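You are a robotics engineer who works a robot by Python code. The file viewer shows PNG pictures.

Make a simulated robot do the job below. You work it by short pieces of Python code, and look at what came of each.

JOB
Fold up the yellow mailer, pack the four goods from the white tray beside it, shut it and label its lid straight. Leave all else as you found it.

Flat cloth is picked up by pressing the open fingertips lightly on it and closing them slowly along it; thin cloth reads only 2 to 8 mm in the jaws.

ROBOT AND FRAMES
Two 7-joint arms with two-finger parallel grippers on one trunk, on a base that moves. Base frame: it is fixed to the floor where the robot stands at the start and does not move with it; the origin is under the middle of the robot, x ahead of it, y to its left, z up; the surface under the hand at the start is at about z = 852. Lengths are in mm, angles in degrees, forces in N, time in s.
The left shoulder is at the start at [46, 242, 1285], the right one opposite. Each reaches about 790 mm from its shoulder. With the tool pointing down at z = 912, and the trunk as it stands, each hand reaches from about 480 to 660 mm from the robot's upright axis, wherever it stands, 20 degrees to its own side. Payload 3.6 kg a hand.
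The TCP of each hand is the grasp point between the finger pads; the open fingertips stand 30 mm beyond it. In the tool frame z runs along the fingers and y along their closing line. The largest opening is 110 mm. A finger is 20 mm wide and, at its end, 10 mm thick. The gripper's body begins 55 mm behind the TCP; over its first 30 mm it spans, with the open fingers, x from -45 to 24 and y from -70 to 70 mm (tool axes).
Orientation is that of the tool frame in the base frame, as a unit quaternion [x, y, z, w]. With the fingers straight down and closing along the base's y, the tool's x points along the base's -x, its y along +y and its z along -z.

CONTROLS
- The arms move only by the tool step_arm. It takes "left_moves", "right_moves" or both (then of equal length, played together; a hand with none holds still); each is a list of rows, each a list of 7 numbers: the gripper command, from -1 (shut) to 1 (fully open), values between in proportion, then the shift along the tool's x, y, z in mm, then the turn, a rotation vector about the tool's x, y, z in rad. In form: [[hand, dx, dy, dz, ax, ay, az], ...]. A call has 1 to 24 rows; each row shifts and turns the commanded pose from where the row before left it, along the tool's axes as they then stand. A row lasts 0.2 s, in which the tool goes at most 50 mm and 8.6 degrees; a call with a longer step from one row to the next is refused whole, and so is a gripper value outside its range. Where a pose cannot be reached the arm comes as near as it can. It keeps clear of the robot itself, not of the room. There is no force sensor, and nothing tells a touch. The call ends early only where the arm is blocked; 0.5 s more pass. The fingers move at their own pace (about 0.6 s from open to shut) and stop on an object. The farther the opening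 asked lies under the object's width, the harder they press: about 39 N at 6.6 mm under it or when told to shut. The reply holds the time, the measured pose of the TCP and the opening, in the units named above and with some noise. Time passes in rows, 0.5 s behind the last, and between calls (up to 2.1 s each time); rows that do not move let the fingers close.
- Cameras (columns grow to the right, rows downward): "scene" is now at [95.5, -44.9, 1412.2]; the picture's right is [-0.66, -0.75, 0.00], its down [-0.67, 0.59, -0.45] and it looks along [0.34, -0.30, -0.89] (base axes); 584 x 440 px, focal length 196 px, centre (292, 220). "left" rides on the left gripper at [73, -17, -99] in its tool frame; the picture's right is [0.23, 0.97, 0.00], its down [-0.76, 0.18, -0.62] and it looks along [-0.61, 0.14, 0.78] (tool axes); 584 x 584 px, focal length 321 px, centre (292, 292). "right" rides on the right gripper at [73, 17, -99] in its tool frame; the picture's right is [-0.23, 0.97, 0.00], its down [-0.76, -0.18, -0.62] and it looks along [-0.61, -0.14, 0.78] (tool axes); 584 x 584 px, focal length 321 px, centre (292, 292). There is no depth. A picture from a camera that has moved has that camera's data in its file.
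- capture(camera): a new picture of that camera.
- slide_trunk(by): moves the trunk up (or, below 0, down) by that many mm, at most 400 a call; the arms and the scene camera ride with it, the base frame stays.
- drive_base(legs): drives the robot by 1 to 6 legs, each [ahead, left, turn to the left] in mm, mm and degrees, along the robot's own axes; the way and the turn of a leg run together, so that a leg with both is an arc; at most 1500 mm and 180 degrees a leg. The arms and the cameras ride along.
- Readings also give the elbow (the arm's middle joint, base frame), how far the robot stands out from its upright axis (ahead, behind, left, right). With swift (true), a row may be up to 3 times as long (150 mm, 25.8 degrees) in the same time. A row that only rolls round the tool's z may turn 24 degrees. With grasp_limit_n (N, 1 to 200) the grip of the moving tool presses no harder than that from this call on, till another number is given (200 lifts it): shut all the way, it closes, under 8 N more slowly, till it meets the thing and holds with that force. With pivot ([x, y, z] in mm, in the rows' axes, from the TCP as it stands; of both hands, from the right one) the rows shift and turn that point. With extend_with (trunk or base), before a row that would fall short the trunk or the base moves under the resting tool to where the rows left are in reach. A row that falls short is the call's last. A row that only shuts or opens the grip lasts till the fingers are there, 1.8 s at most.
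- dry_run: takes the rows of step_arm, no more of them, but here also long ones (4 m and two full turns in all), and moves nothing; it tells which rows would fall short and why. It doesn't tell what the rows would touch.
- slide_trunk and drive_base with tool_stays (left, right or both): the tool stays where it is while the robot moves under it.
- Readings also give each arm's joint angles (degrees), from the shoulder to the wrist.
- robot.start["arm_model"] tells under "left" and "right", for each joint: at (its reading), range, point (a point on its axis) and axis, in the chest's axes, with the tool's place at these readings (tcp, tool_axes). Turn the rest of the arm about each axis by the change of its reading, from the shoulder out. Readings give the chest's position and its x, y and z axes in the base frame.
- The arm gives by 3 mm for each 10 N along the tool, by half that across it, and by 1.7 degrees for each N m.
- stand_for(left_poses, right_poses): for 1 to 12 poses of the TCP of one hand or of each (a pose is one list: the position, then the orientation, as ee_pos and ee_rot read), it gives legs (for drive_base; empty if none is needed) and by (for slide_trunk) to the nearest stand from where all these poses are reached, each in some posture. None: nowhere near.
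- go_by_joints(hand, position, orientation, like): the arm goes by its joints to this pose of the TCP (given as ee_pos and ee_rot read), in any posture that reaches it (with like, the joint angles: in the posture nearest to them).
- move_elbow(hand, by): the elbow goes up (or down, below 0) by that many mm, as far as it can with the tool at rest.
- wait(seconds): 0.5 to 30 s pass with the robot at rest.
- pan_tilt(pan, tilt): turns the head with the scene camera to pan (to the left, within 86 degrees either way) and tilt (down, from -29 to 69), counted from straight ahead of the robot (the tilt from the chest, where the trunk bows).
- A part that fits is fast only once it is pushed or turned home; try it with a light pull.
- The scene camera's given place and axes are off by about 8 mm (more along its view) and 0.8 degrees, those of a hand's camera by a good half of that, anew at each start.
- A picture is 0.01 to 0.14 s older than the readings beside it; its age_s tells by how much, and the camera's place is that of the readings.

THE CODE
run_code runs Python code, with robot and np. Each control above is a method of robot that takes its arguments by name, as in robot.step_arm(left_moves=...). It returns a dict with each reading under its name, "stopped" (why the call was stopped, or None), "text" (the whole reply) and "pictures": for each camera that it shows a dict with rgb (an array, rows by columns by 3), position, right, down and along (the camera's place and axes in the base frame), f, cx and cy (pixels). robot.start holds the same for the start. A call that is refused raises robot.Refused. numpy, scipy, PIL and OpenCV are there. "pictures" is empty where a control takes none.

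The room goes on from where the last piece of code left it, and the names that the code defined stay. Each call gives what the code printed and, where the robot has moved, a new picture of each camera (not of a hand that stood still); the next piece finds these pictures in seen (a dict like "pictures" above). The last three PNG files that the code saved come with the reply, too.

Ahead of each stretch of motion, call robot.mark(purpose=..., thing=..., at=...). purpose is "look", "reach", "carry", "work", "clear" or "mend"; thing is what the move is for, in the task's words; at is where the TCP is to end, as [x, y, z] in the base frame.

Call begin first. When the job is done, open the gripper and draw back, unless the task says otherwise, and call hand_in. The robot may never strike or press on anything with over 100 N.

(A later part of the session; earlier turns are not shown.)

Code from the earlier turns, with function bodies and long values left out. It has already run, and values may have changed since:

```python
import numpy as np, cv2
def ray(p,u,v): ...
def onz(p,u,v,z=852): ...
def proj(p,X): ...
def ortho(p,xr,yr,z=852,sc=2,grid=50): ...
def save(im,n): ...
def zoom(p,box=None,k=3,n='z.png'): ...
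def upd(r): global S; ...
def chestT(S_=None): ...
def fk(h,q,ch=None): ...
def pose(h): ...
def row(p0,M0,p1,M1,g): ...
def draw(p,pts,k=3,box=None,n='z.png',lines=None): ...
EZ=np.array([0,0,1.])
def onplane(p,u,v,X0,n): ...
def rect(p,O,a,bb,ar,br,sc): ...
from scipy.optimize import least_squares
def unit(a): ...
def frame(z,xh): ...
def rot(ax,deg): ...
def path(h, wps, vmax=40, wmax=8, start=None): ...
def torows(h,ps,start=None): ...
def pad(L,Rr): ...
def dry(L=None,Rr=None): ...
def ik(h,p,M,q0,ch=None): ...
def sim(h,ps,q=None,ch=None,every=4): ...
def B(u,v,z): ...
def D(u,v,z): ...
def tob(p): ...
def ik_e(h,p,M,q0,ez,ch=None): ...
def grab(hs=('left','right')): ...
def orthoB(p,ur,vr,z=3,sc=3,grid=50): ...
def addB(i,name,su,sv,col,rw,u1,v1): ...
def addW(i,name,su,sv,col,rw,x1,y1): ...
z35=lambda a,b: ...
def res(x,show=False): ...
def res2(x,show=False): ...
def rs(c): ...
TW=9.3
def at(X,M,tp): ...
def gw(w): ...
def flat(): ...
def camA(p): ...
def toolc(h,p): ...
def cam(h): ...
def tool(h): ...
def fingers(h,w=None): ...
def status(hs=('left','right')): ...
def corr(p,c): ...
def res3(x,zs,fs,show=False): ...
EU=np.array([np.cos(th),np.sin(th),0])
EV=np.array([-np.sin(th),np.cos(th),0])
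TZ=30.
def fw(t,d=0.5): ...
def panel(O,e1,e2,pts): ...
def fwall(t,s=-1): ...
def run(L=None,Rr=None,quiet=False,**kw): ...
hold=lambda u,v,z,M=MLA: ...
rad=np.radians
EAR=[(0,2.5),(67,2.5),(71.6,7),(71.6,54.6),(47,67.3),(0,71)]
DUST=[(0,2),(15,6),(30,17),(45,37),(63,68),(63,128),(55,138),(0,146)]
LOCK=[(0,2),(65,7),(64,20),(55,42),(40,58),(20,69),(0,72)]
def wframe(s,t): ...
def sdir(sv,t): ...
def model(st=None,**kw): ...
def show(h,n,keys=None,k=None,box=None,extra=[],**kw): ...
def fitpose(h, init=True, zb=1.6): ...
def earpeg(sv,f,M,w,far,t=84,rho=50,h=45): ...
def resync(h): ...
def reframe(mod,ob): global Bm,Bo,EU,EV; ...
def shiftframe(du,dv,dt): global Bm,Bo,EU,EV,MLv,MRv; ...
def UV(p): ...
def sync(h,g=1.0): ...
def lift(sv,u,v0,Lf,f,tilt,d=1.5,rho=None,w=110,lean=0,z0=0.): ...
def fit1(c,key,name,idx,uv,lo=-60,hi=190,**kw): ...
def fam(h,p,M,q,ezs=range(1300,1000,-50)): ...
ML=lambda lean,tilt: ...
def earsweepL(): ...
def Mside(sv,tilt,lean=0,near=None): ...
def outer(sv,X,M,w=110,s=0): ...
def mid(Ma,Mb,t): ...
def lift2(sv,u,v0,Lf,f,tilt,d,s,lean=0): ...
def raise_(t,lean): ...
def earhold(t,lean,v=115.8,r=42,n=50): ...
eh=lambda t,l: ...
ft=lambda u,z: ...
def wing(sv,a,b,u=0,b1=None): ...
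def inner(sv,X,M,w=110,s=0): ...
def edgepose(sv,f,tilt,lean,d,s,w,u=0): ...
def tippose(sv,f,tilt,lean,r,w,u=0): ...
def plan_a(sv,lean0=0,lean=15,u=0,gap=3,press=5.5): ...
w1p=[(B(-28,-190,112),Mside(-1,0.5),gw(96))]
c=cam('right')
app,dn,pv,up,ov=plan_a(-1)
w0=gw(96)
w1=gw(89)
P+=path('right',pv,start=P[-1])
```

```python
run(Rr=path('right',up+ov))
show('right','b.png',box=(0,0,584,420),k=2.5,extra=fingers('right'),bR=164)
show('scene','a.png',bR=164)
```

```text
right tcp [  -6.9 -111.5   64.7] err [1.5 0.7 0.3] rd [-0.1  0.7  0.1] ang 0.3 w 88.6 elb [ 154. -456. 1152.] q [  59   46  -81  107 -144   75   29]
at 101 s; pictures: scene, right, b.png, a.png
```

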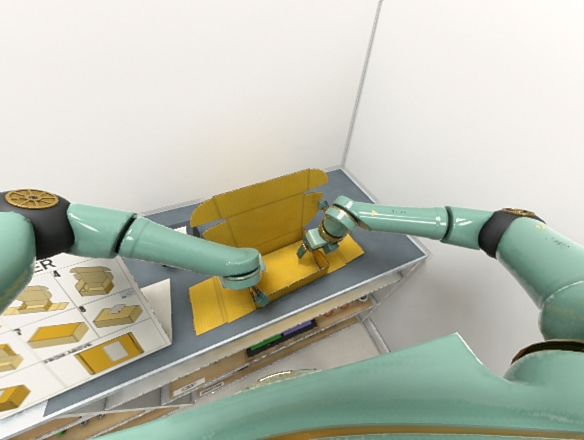

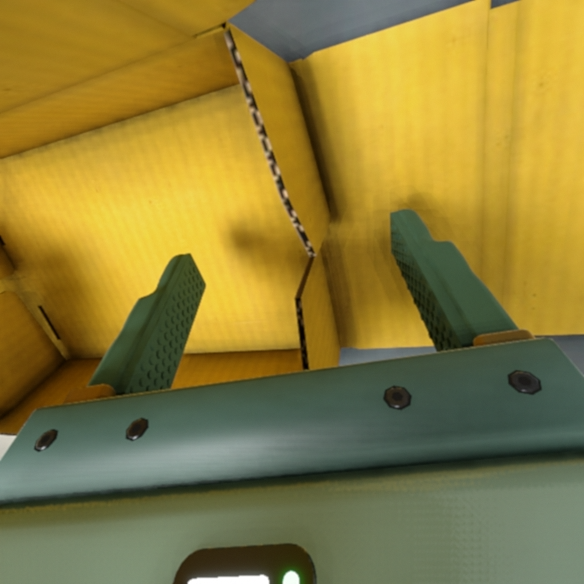

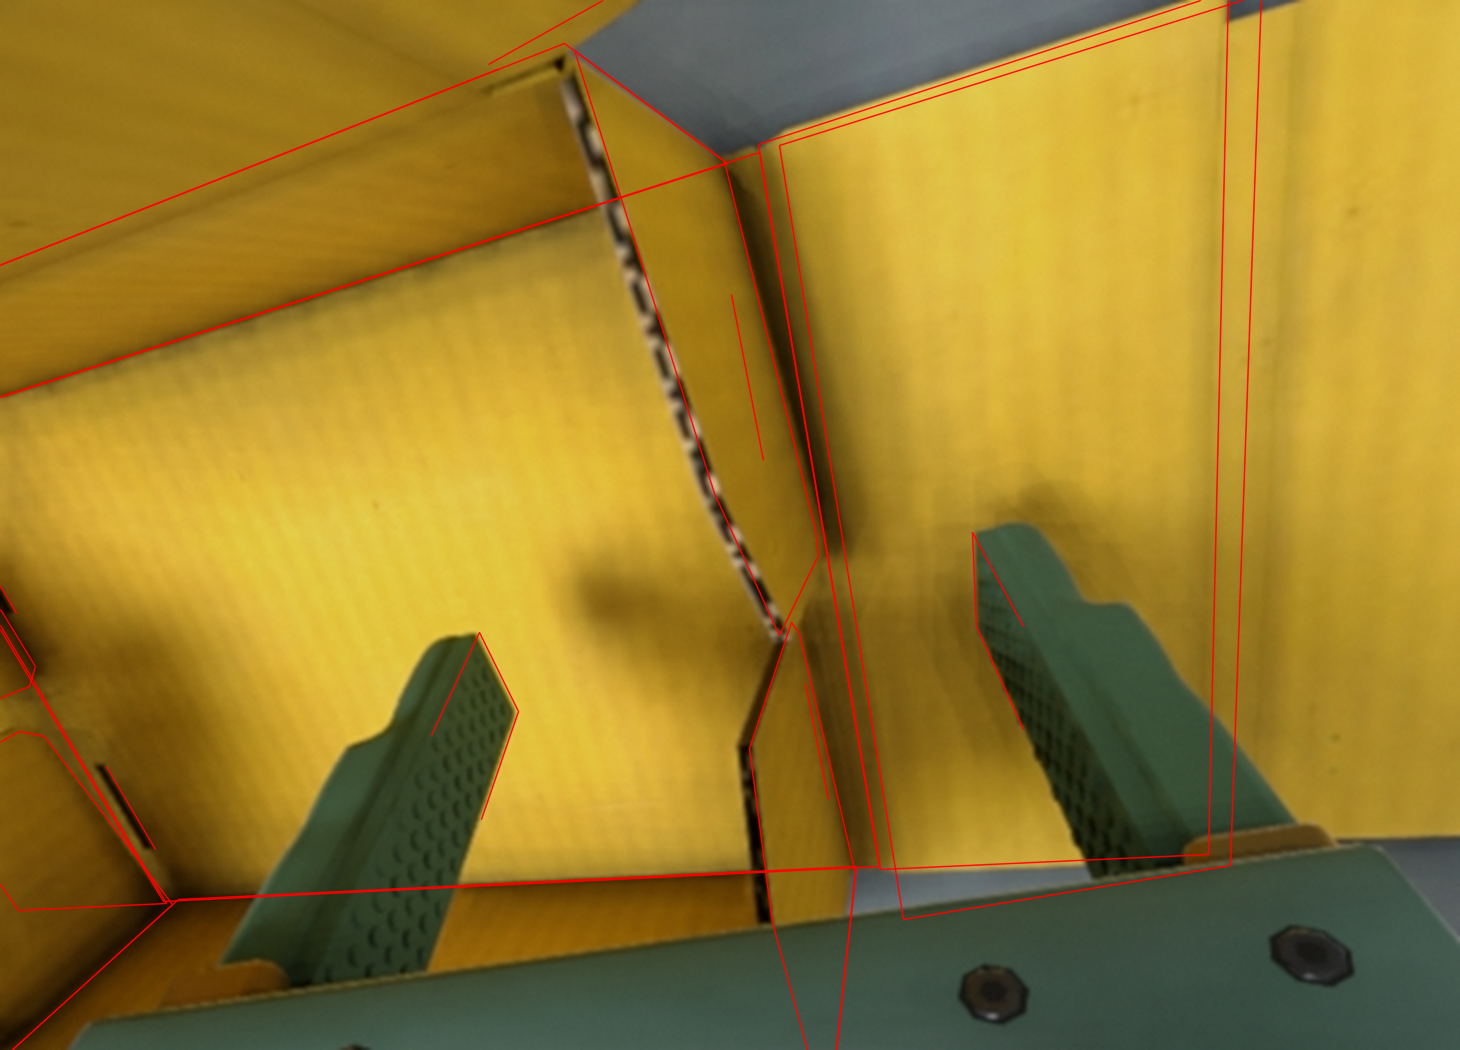

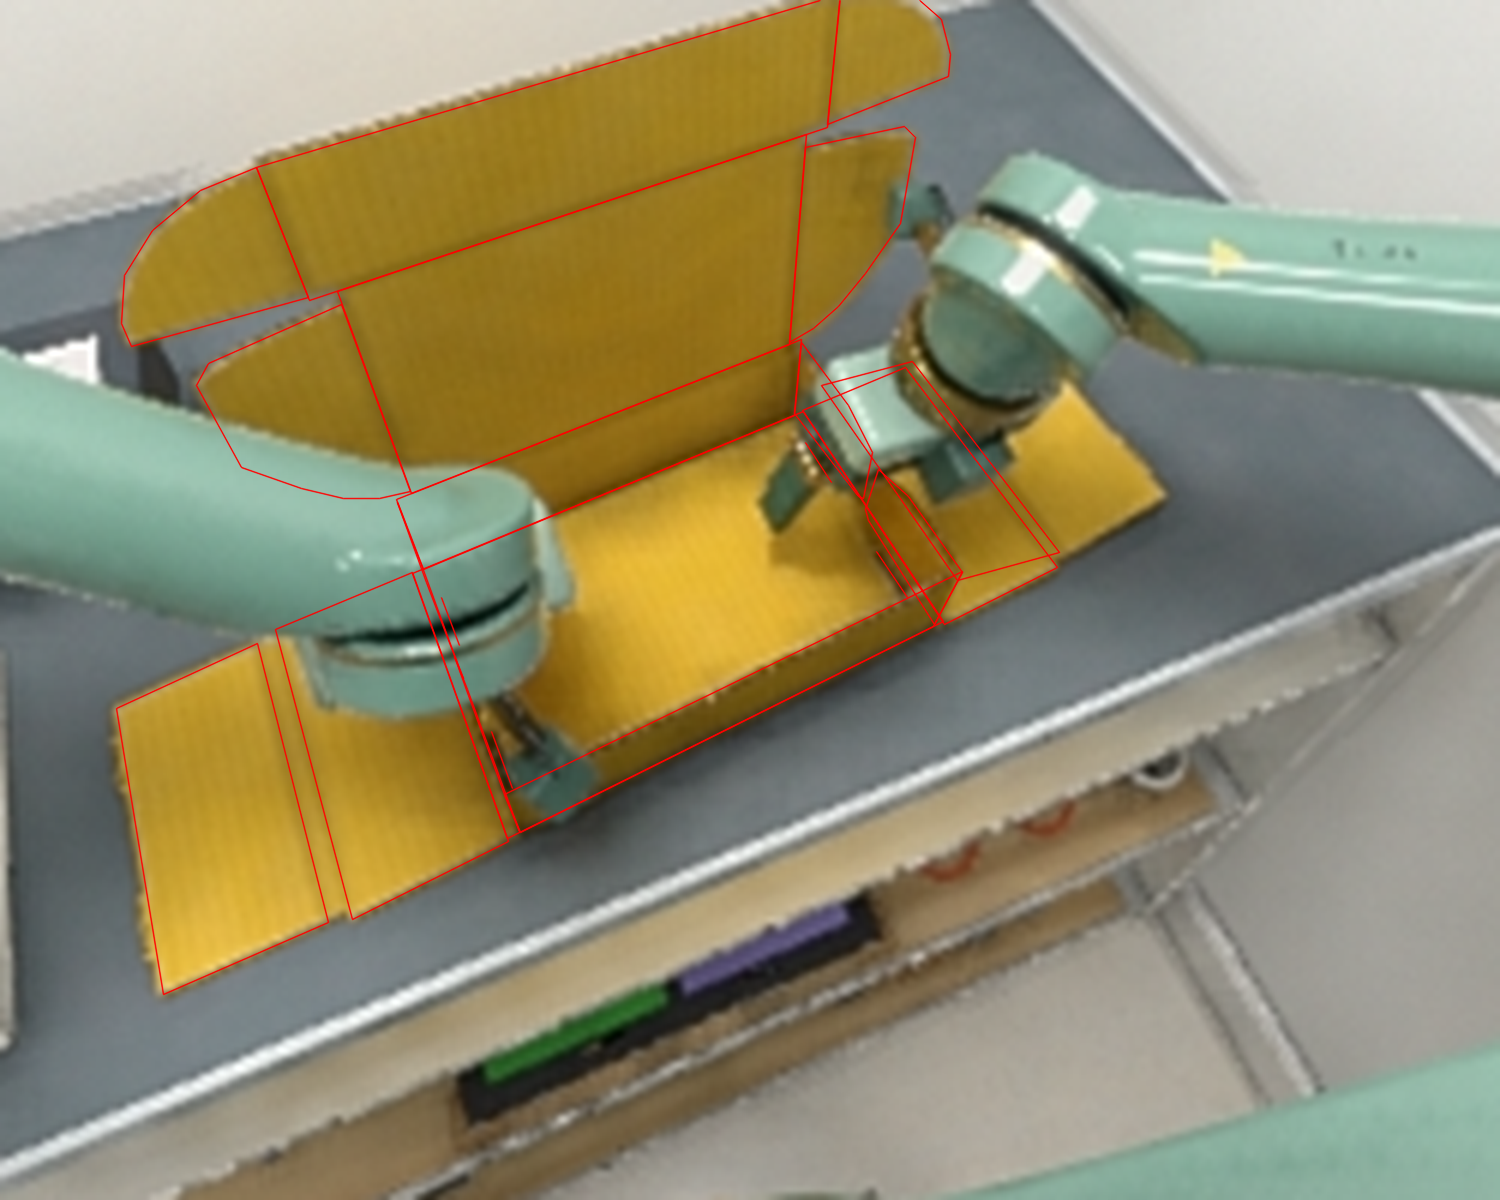

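```python
c=cam('scene')
show('scene','a.png',k=14,box=(310,215,380,285),keys=['oR','iR'],bR=0)
show('scene','b.png',k=14,box=(310,215,380,285),keys=['oR','iR'],bR=6)
save(orthoB(cam('right'),(-100,100),(-260,-80),z=2.7,sc=5,grid=10),'o.png')
status()
```

```text
left tcp [ 22.2 115.8  45.7] err [0.1 0.8 4.9] rd [-0.8  1.1  4.4] ang 1.2 w 2.0 elb [ 398.  231. 1234.] q [  88   10 -126  105 -157   84  -76]
right tcp [  -6.9 -111.5   64.7] err [1.5 0.7 0.3] rd [-0.1  0.7  0.1] ang 0.3 w 88.6 elb [ 154. -456. 1152.] q [  59   46  -81  107 -144   75   29]
at 101 s; pictures: a.png, b.png, o.png
```

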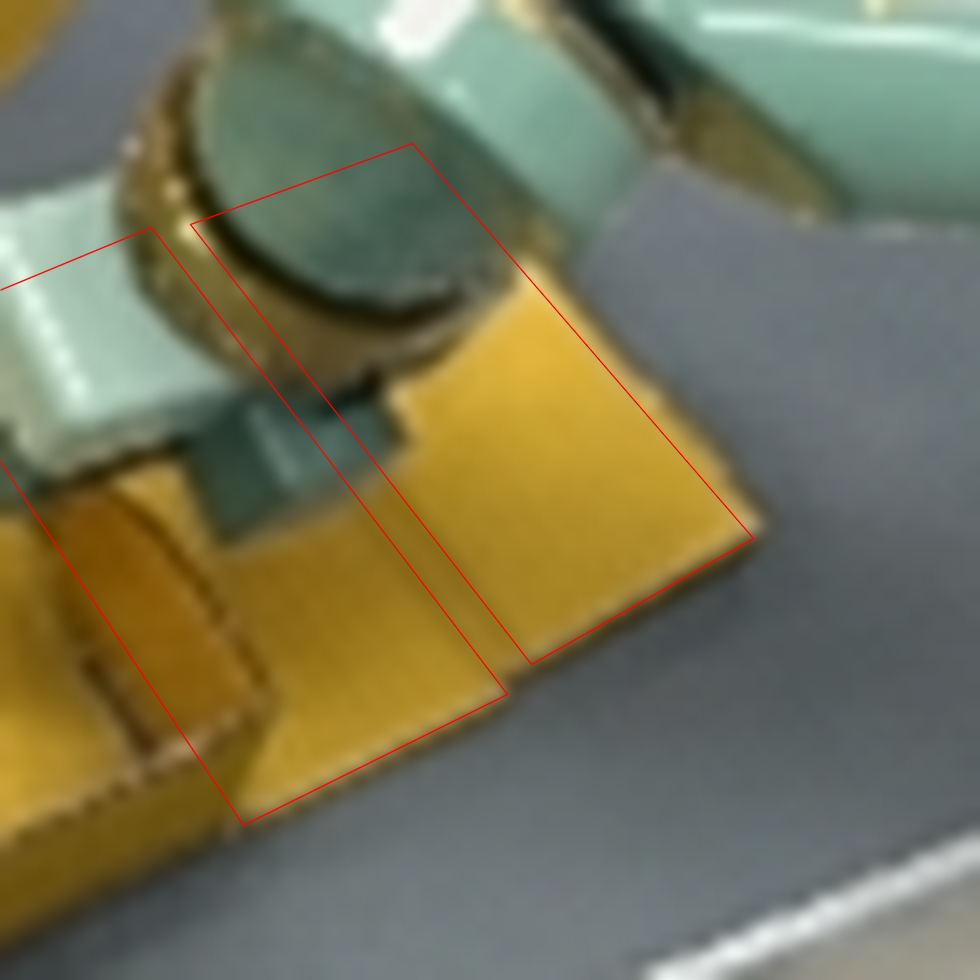

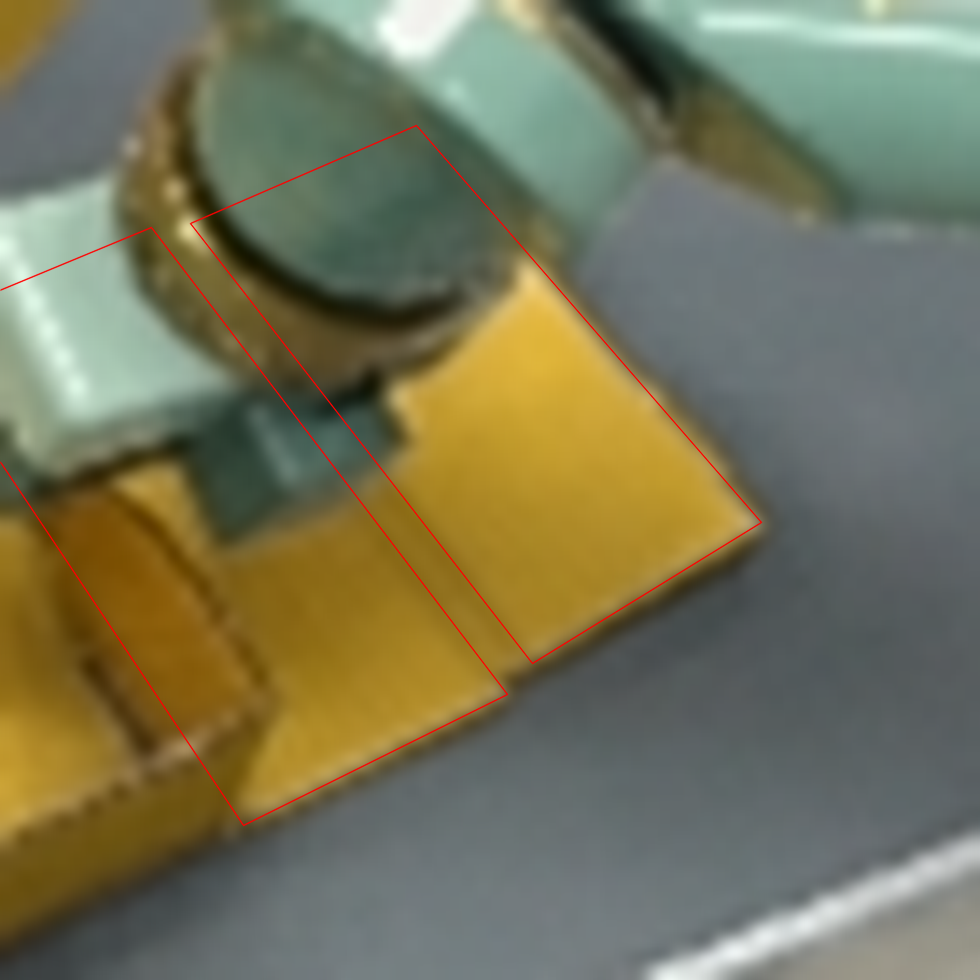

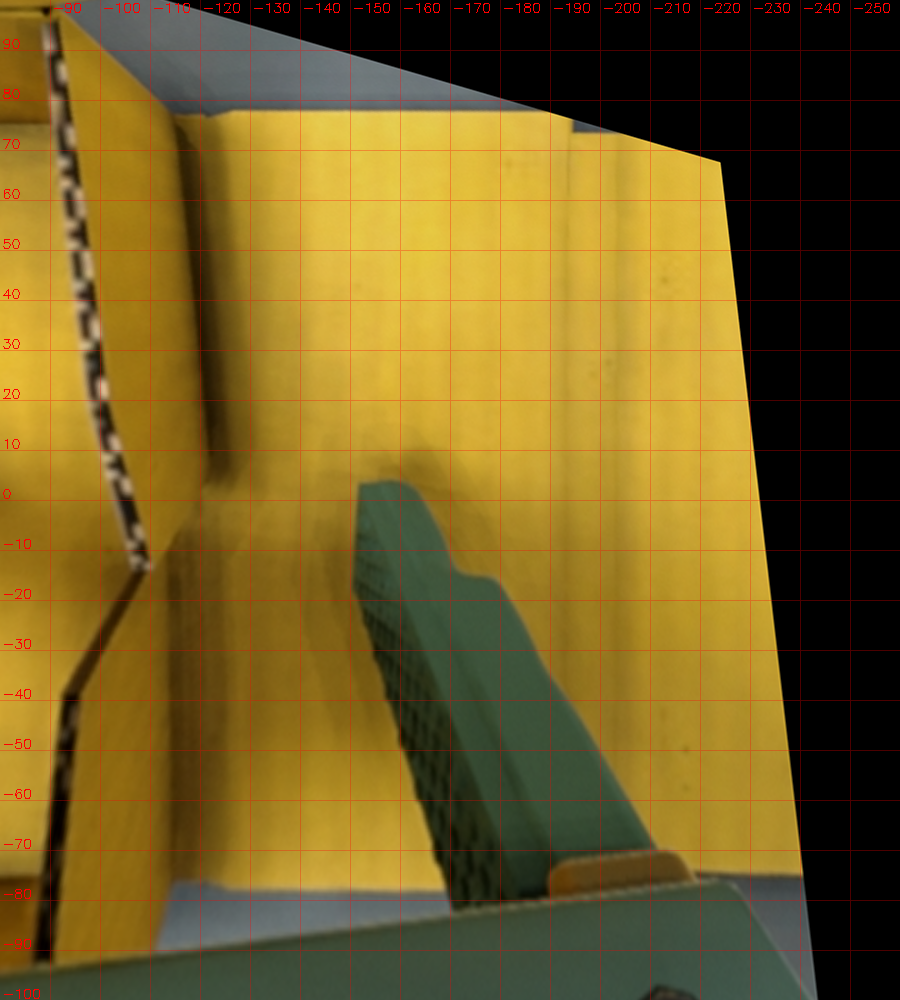

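```python
w1=gw(89);M8=Mside(-1,8,0)
pre=(outer(-1,B(0,-280,0.8),M8,89),M8,w1)
P=path('right',[(B(-8,-140,97),Mside(-1,10,14),w1),(B(-6,-185,92),Mside(-1,9,10),w1),(B(0,-236,62),Mside(-1,8,2),w1),pre],vmax=46)
for p,M,g in P: print(tob(p).round(1),'outer tip',tob(p+M@np.array([0,(g+1)*27.5,30])).round(1),'inner tip',tob(p+M@np.array([0,-(g+1)*27.5,30])).round(1),'cam',tob(p+M@np.array([93,17,-85])).round(0))
robot.mark(purpose='mend',thing='right inner wall of the mailer',at=pre[0].tolist())
run(Rr=P)
show('right','b.png',box=(0,0,584,420),k=2.5,extra=fingers('right'),bR=5)
```

```text
[  -8. -140.   97.] outer tip [  -0.7 -178.8   60.6] inner tip [ -0.7 -91.1  76.1] cam [  62. -175.  197.]
[  -6. -185.   92.] outer tip [  -0.8 -224.3   55.9] inner tip [  -0.8 -136.4   69.8] cam [  71. -217.  188.]
[  -3.  -210.5   77. ] outer tip [   0.1 -250.1   40.9] inner tip [   0.1 -162.1   54.1] cam [  81. -241.  168.]
[   0. -236.   62.] outer tip [   1.  -275.9   26.1] inner tip [   1.  -187.8   38.5] cam [  90. -265.  147.]
[   0.  -240.1   36.7] outer tip [   0.  -280.     0.8] inner tip [   0.  -191.9   13.2] cam [  93. -269.  119.]
right tcp [   1.5 -240.    36.9] err [1.5 0.1 0.2] rd [1.2 0.2 0.8] ang 0.3 w 88.4 elb [ 162. -459. 1175.] q [  64   48  -83   82 -124   82   -5]
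at 102 s; pictures: scene, right, b.png
```

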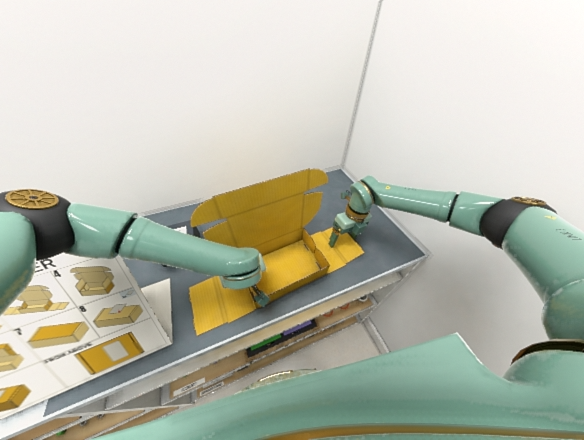

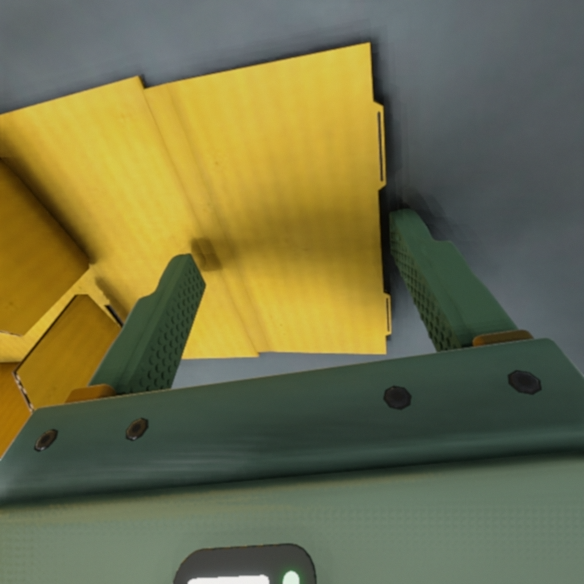

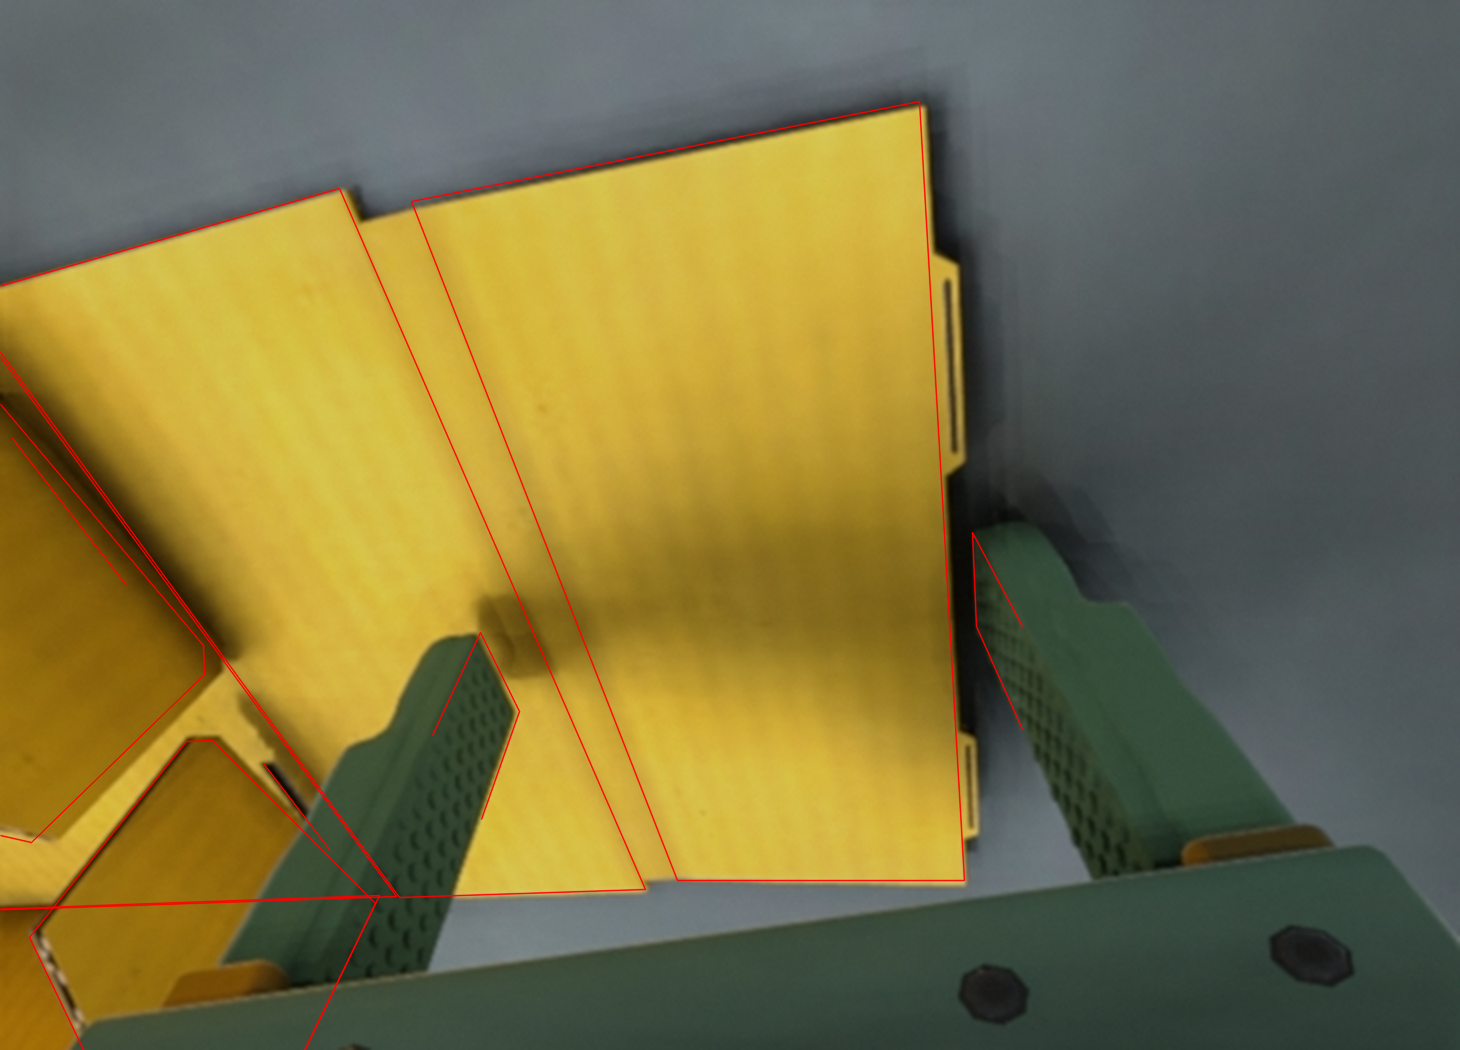

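```python
up1=[edgepose(-1,f,t,0,d,s,89) for f,t,d,s in((5,8,1.8,5.3),(9,8,1.9,5.3),(16,8,1.8,5.5),(26,9,1.3,5.5),(38,10,.6,5.5),(52,10,0,6.5))]
robot.mark(purpose='work',thing='right inner wall of the mailer',at=ov[-1][0].tolist())
run(Rr=path('right',up1))
show('right','b.png',box=(0,0,584,420),k=2.5,extra=fingers('right'),bR=52)
```

```text
right tcp [   1.6 -210.6   90.8] err [ 1.6 -2.1 -0.3] rd [ 1.6 -1.5 -0.4] ang 0.6 w 89.2 elb [ 164. -469. 1197.] q [  69   49  -83   91 -124   88    0]
at 104 s; pictures: scene, right, b.png
```

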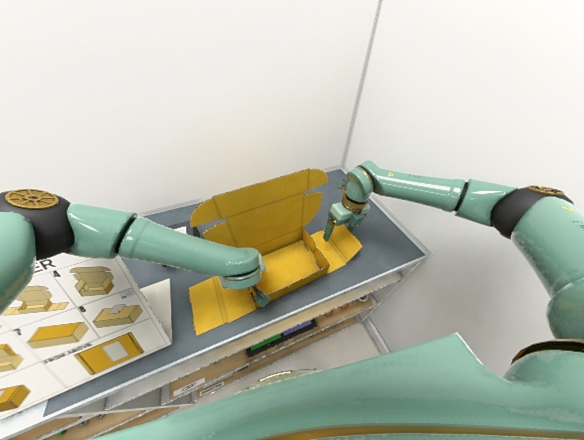

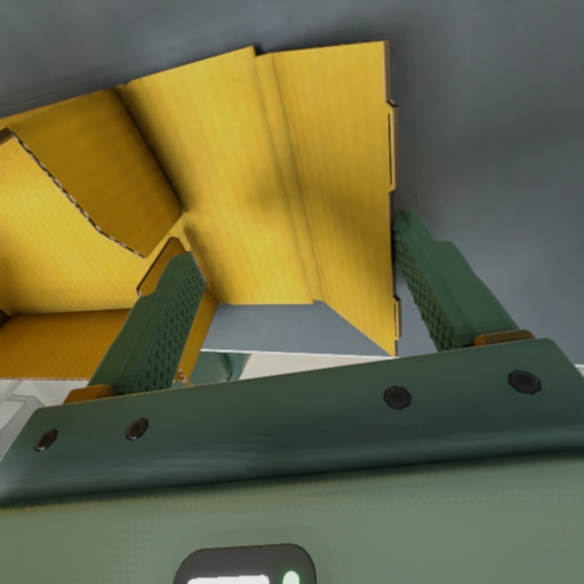

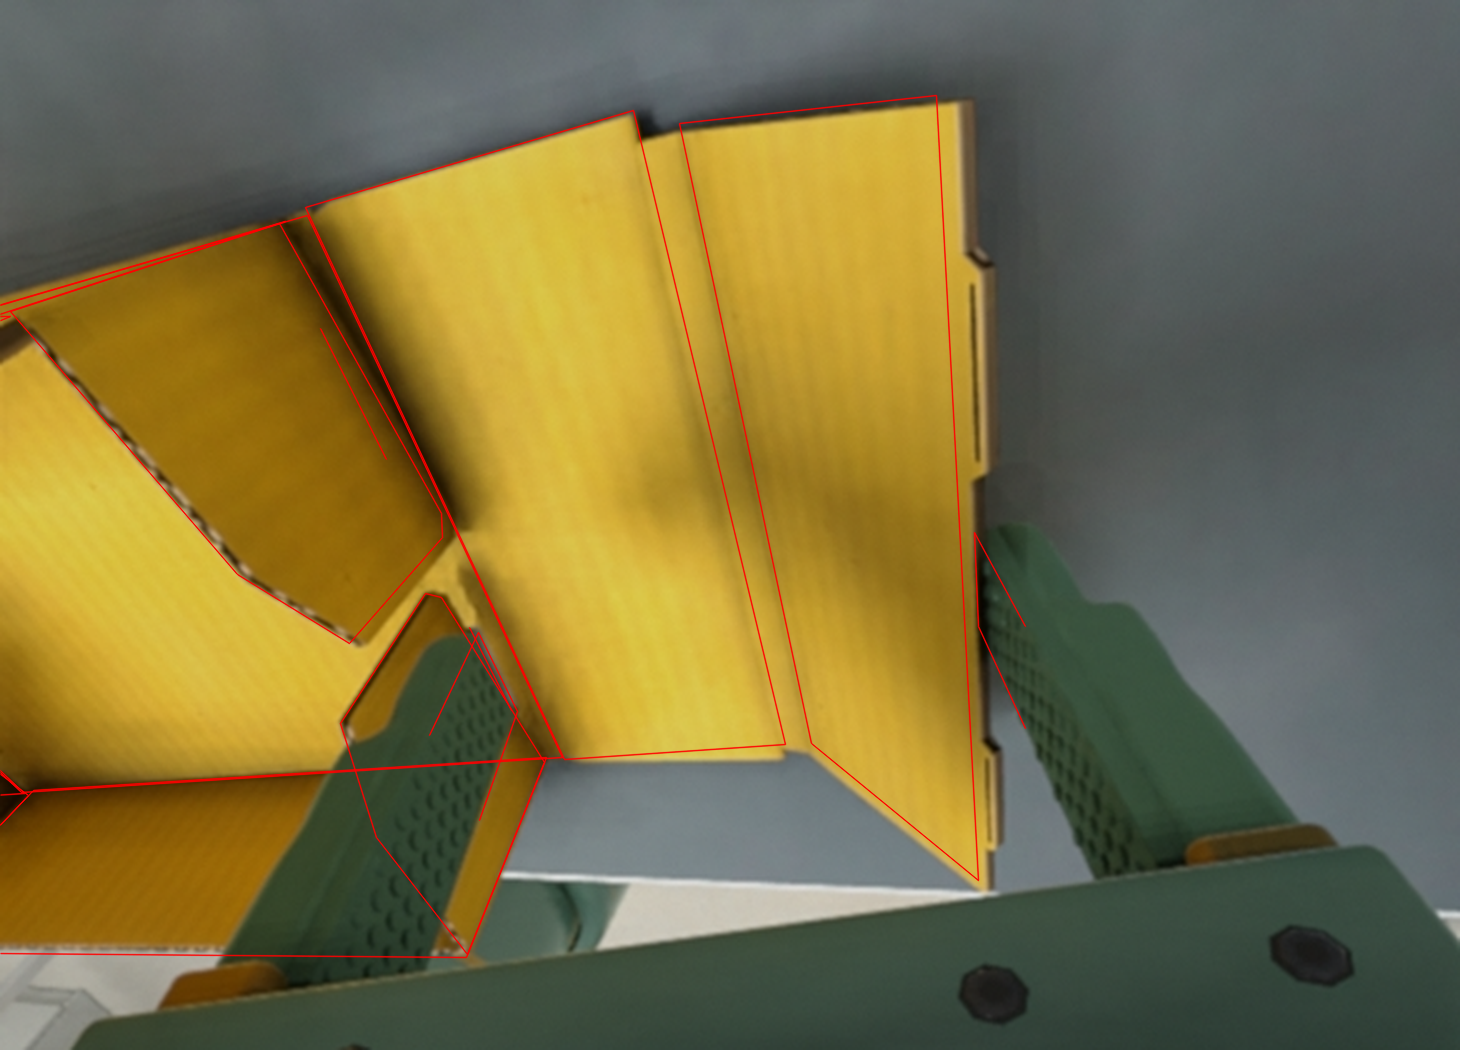

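```python
up2=[edgepose(-1,f,10,l,d,s,89) for f,l,d,s in((66,4,0,11),(80,9,0,16))]
ov=[tippose(-1,f,10,l,r,89) for f,l,r in((95,14,52),(110,15,50),(125,15,49),(140,15,48),(153,15,48),(165,15,48))]
run(Rr=path('right',up2+ov))
show('right','b.png',box=(0,0,584,420),k=2.5,extra=fingers('right'),bR=164)
show('scene','a.png',bR=164)
```

```text
right tcp [  -7.3 -111.1   61.9] err [ 1.1  0.9 -1.7] rd [ 0.7 -0.4 -0.1] ang 0.3 w 89.0 elb [ 153. -455. 1152.] q [  59   46  -81  108 -144   75   29]
at 106 s; pictures: scene, right, b.png, a.png
```

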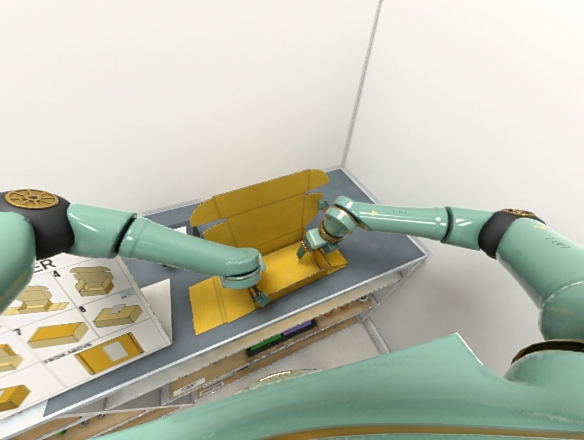

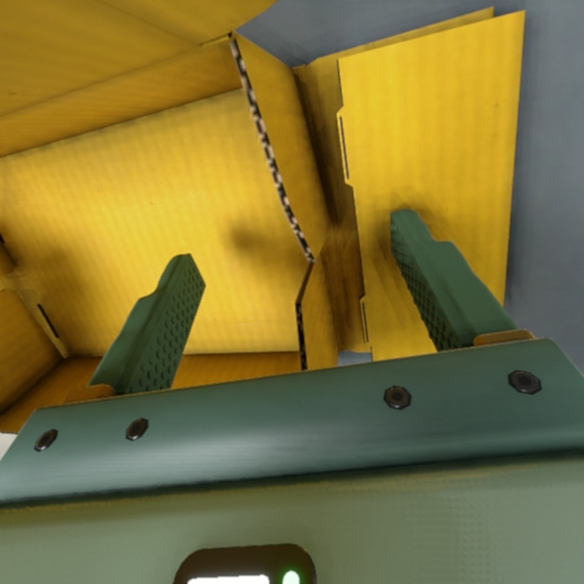

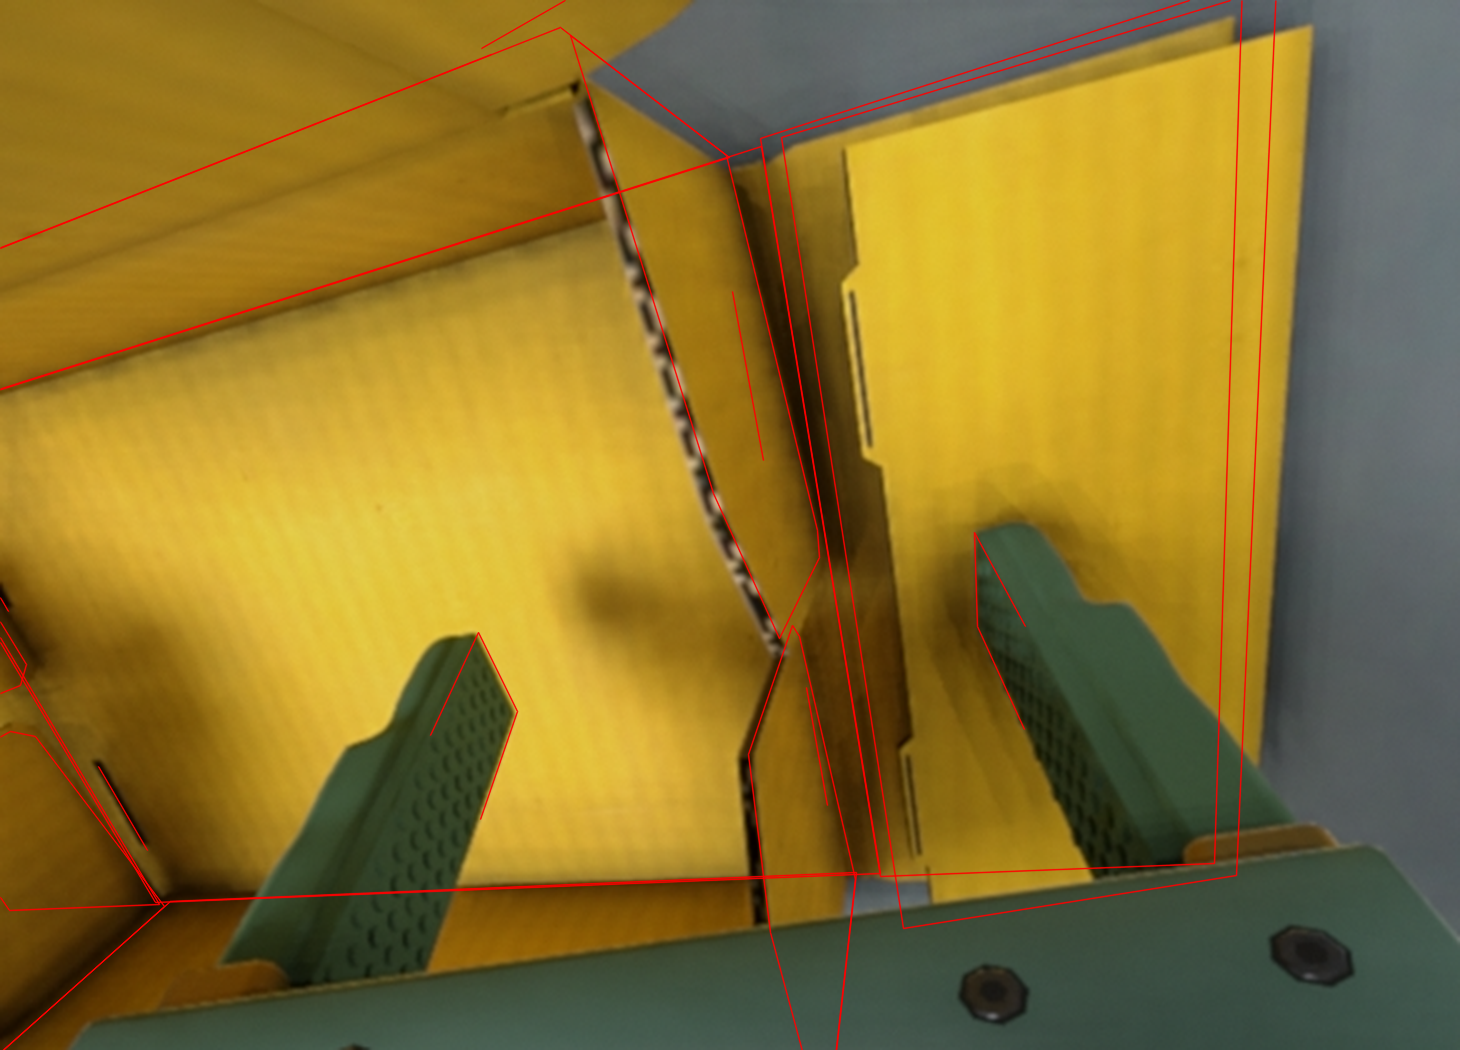

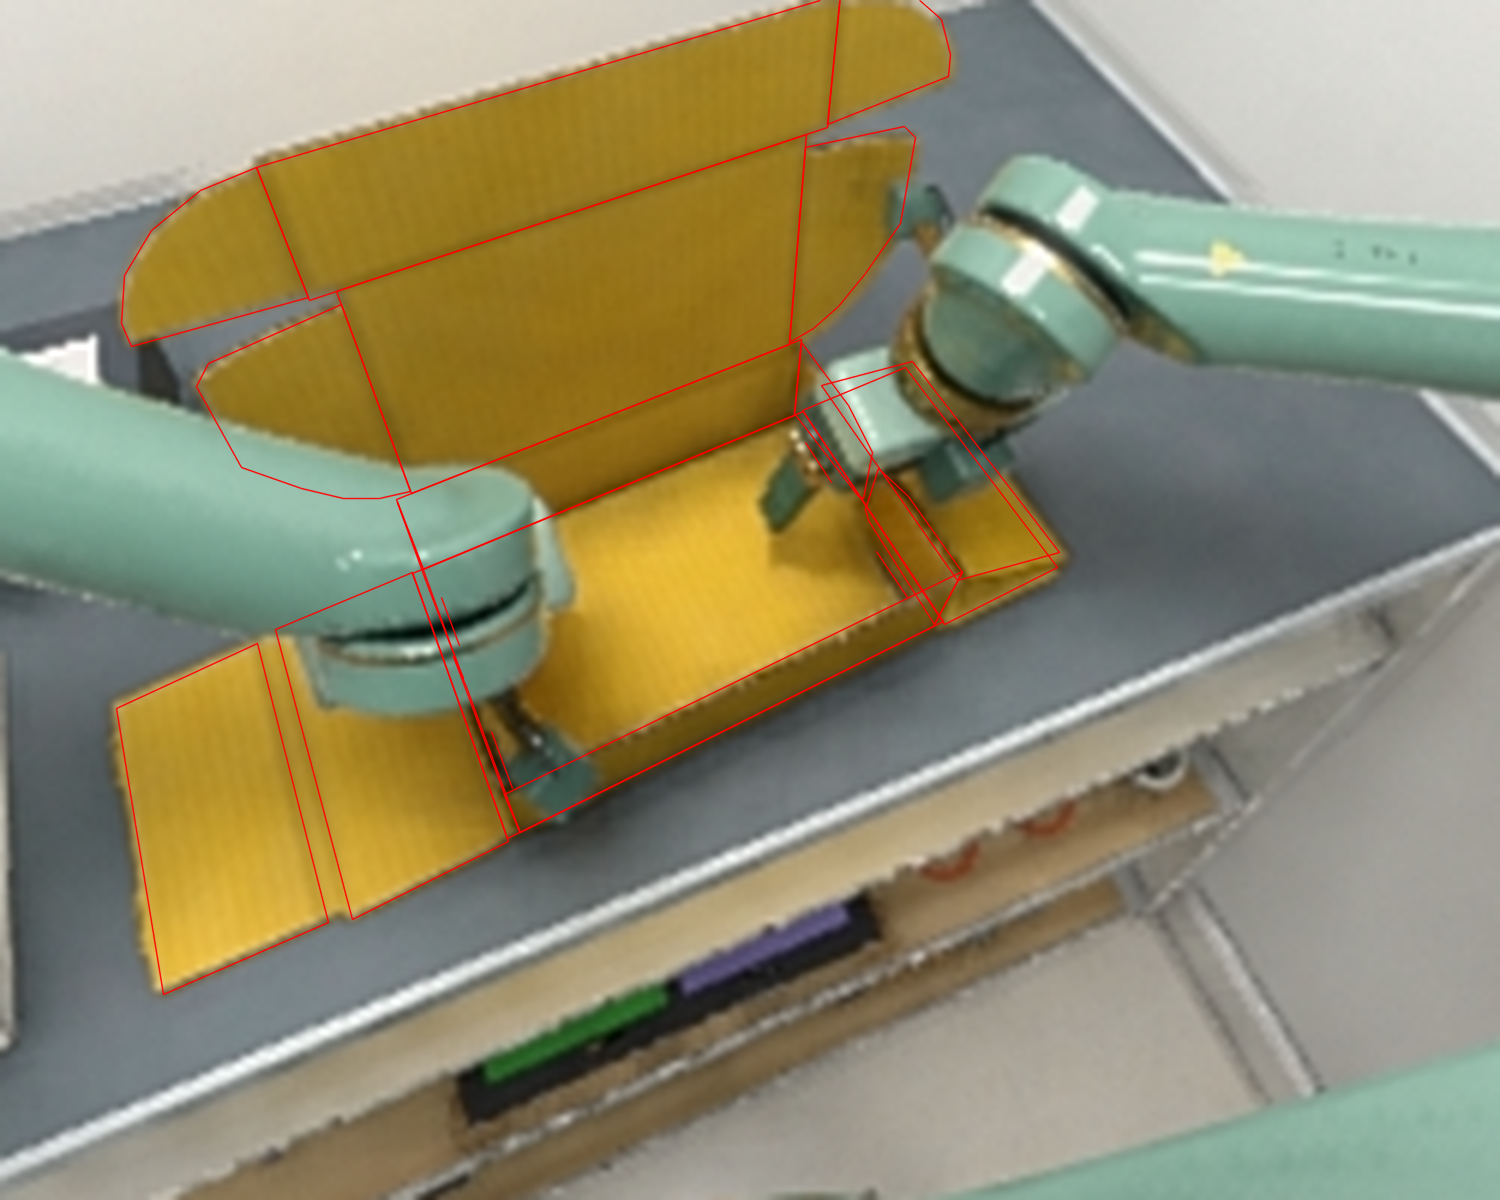

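```python
c=cam('right')
def wpts(sv,a,b1,b):
    H0,H1,H2,E=wing(sv,a,b,0,b1)
    return H0,H1,H2,E
def res(x):
    a,b1,b,du=x;H0,H1,H2,E=wpts(-1,a,b1,b)
    pts=[H1+EU*(77.7+du),H2+EU*(73.5+du)+1.3*sdir(-1,a+b-90),E+EU*(70.5+du)+1.3*sdir(-1,a+b-90),H0+EU*(76.4+du)+EZ*1.3]
    return (np.array([proj(c,p) for p in pts])-np.array([(1234,17),(1311,26),(846,149),(770,158)])/2.5).ravel()
s_=least_squares(res,[0,60,160,0]);print(s_.x.round(1),s_.fun.round(1))
save(orthoB(c,(-100,100),(-260,60),z=2.7,sc=4,grid=10),'o.png')
show('left','c.png',box=(0,0,584,420),k=2.5)
```

```text
[ -4.1  33.9 165.5  -2.8] [-2.1  0.9  0.3 -3.   0.5  0.5 -2.8  2.5]
at 106 s; pictures: o.png, c.png
```

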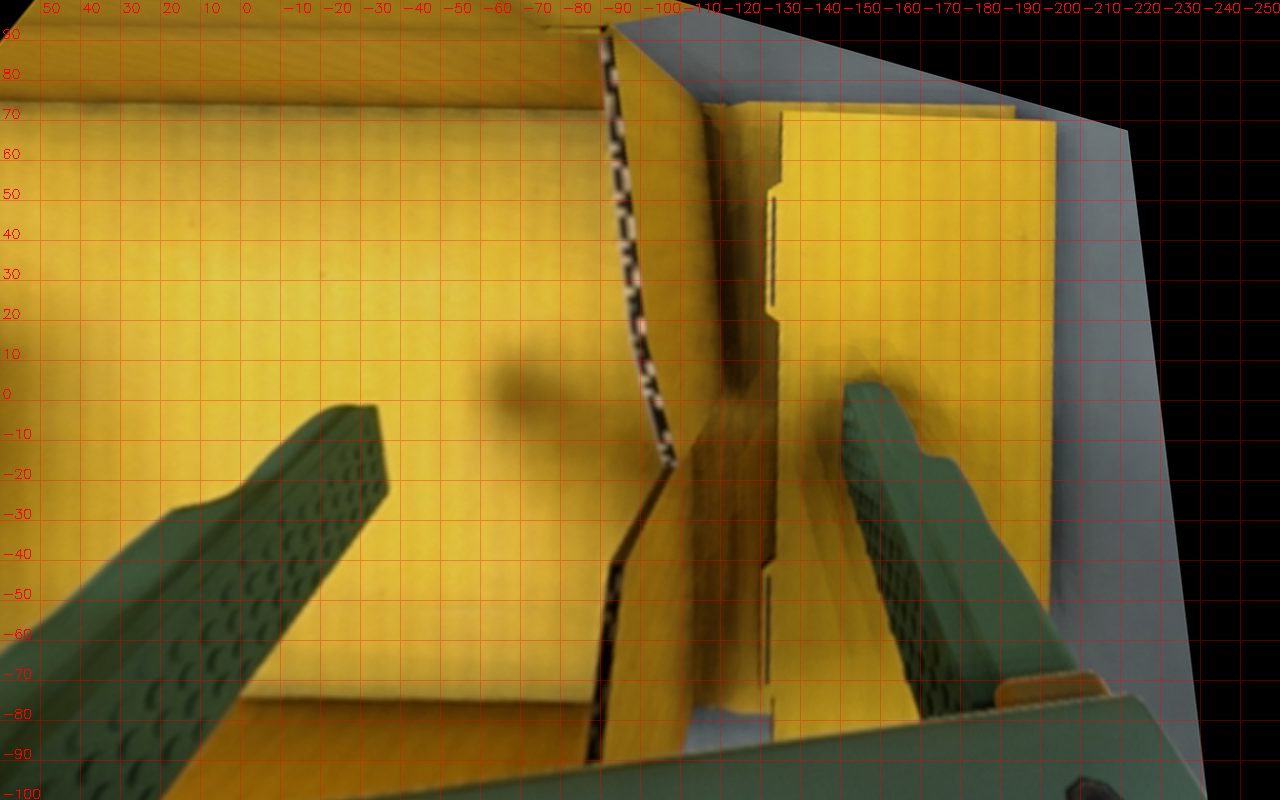

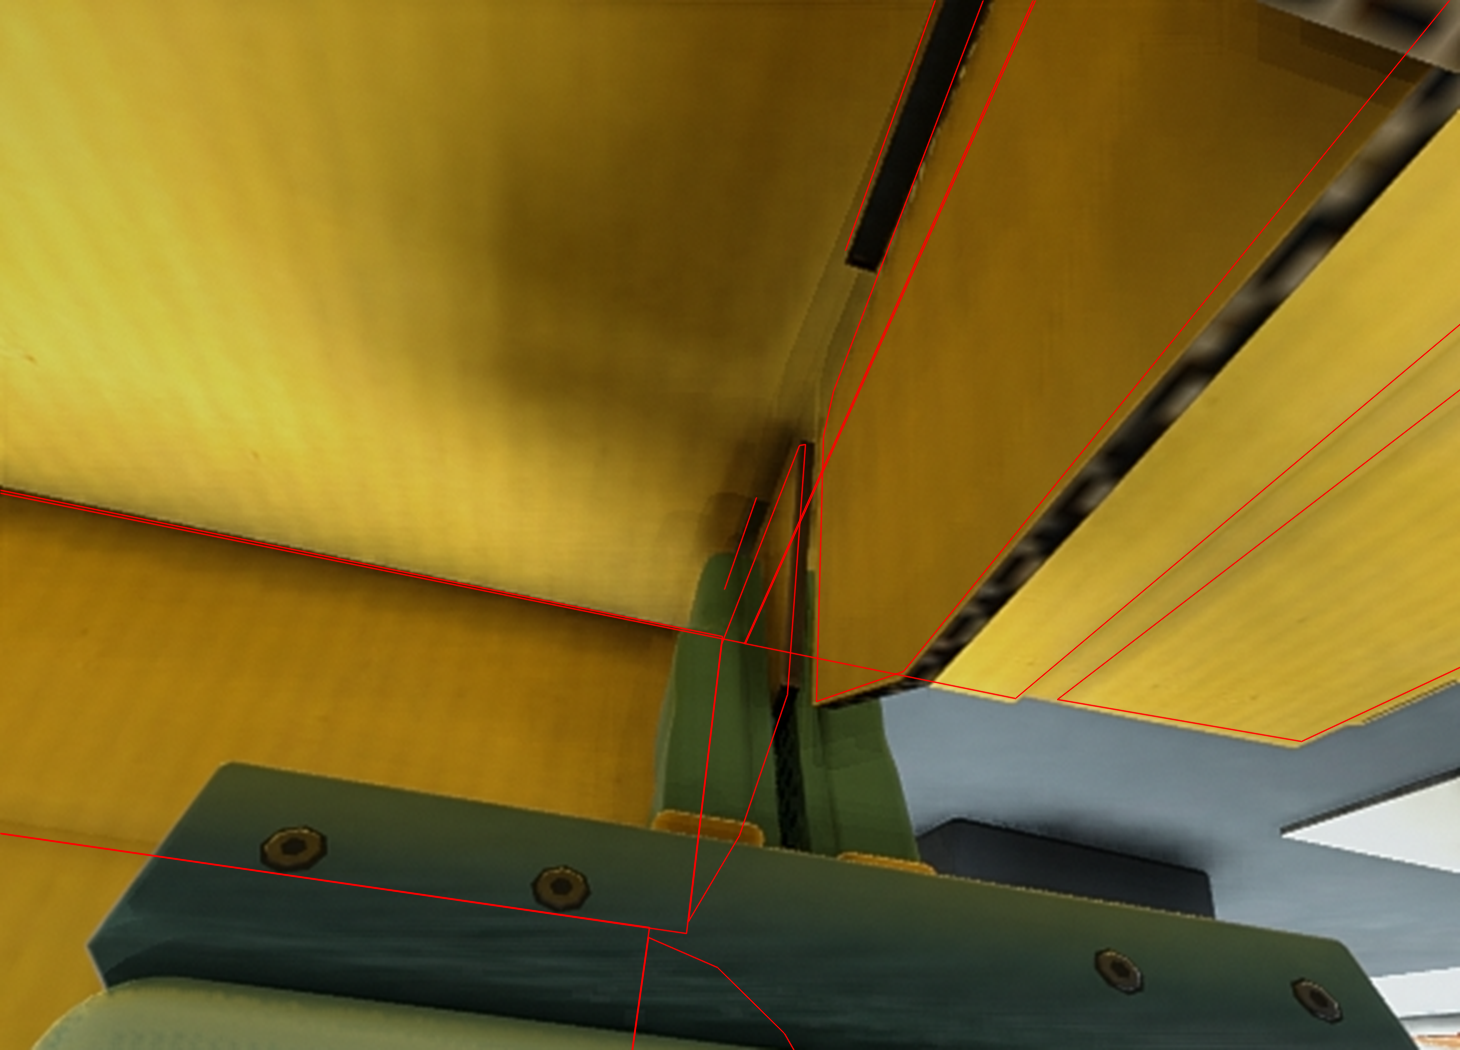

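```python
def tip2(sv,a,b,b1,tilt,lean,r,w,u=0):
    M=Mside(sv,tilt,lean);H2=wing(sv,a,b,u,b1)[2]
    return (outer(sv,H2+r*sdir(sv,a+b)+1.3*sdir(sv,a+b-90),M,w,-TW*np.tan(rad(lean))),M,gw(w))
def tipat(sv,v,z,tilt,lean,w,u=0):
    M=Mside(sv,tilt,lean);return (outer(sv,B(u,sv*v,z),M,w),M,gw(w))
def listp(P,sv=-1):
    for p,M,g in P:
        k=np.sign(M[:,1]@(sv*EV));w=(g+1)*27.5
        print(tob(p).round(1),'w',round(2*w),'outer',tob(p+M@np.array([0,k*w,30])).round(1),'inner',tob(p+M@np.array([0,-k*w,30])).round(1),'cam',tob(p+M@np.array([93,-17*sv,-85])).round(0))
W=[tip2(-1,a,b,b1,10,15,r,89) for a,b,b1,r in((0,143,40,50),(2,122,35,51),(13,118,35,51),(25,118,35,51),(36,118,35,51))]
W+=[tipat(-1,178,85,12,12,89),tipat(-1,205,72,14,7,110),tipat(-1,214,50,15,0,110)]
P=path('right',W);listp(P)
robot.mark(purpose='work',thing='right outer wall of the mailer',at=W[-1][0].tolist())
run(Rr=P)
show('right','b.png',box=(0,0,584,420),k=2.5,extra=fingers('right'),bR=82,aR=15)
show('scene','a.png',bR=82,aR=15)
```

```text
[  -8.4 -125.1   77.5] w 89 outer [  -0.6 -163.9   41.2] inner [ -0.6 -76.3  56.7] cam [  59. -160.  179.]
[  -8.4 -137.1   91.5] w 89 outer [  -0.6 -175.9   55.3] inner [ -0.6 -88.3  70.7] cam [  59. -172.  193.]
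[  -8.4 -129.   103.3] w 89 outer [  -0.6 -167.7   67. ] inner [ -0.6 -80.1  82.5] cam [  59. -164.  205.]
[  -8.4 -114.8  111.5] w 89 outer [  -0.6 -153.6   75.2] inner [ -0.6 -65.9  90.7] cam [  59. -150.  213.]
[  -8.4 -100.5  116.2] w 89 outer [  -0.6 -139.3   80. ] inner [ -0.6 -51.7  95.4] cam [  59. -136.  218.]
[  -7.3 -120.6  119.6] w 89 outer [  -0.3 -158.7   82.5] inner [ -0.3 -71.3  99.5] cam [  63. -157.  219.]
[  -6.2 -140.6  123. ] w 89 outer [  -0. -178.   85.] inner [ -0.  -90.9 103.5] cam [  67. -179.  220.]
[  -3.7 -158.8  114.2] w 110 outer [   0. -205.   72.] inner [  0.  -98.3  98.6] cam [  78. -198.  203.]
[   0.  -168.6   93.2] w 110 outer [   0. -214.   50.] inner [   0.  -107.7   78.5] cam [  93. -207.  171.]
right tcp [   1.1 -168.5   92.3] err [ 1.1  0.1 -0.9] rd [ 0.7 -1.6 -0.7] ang 0.2 w 109.8 elb [ 163. -463. 1186.] q [  67   47  -80   93 -121   87    3]
at 108 s; pictures: scene, right, b.png, a.png
```

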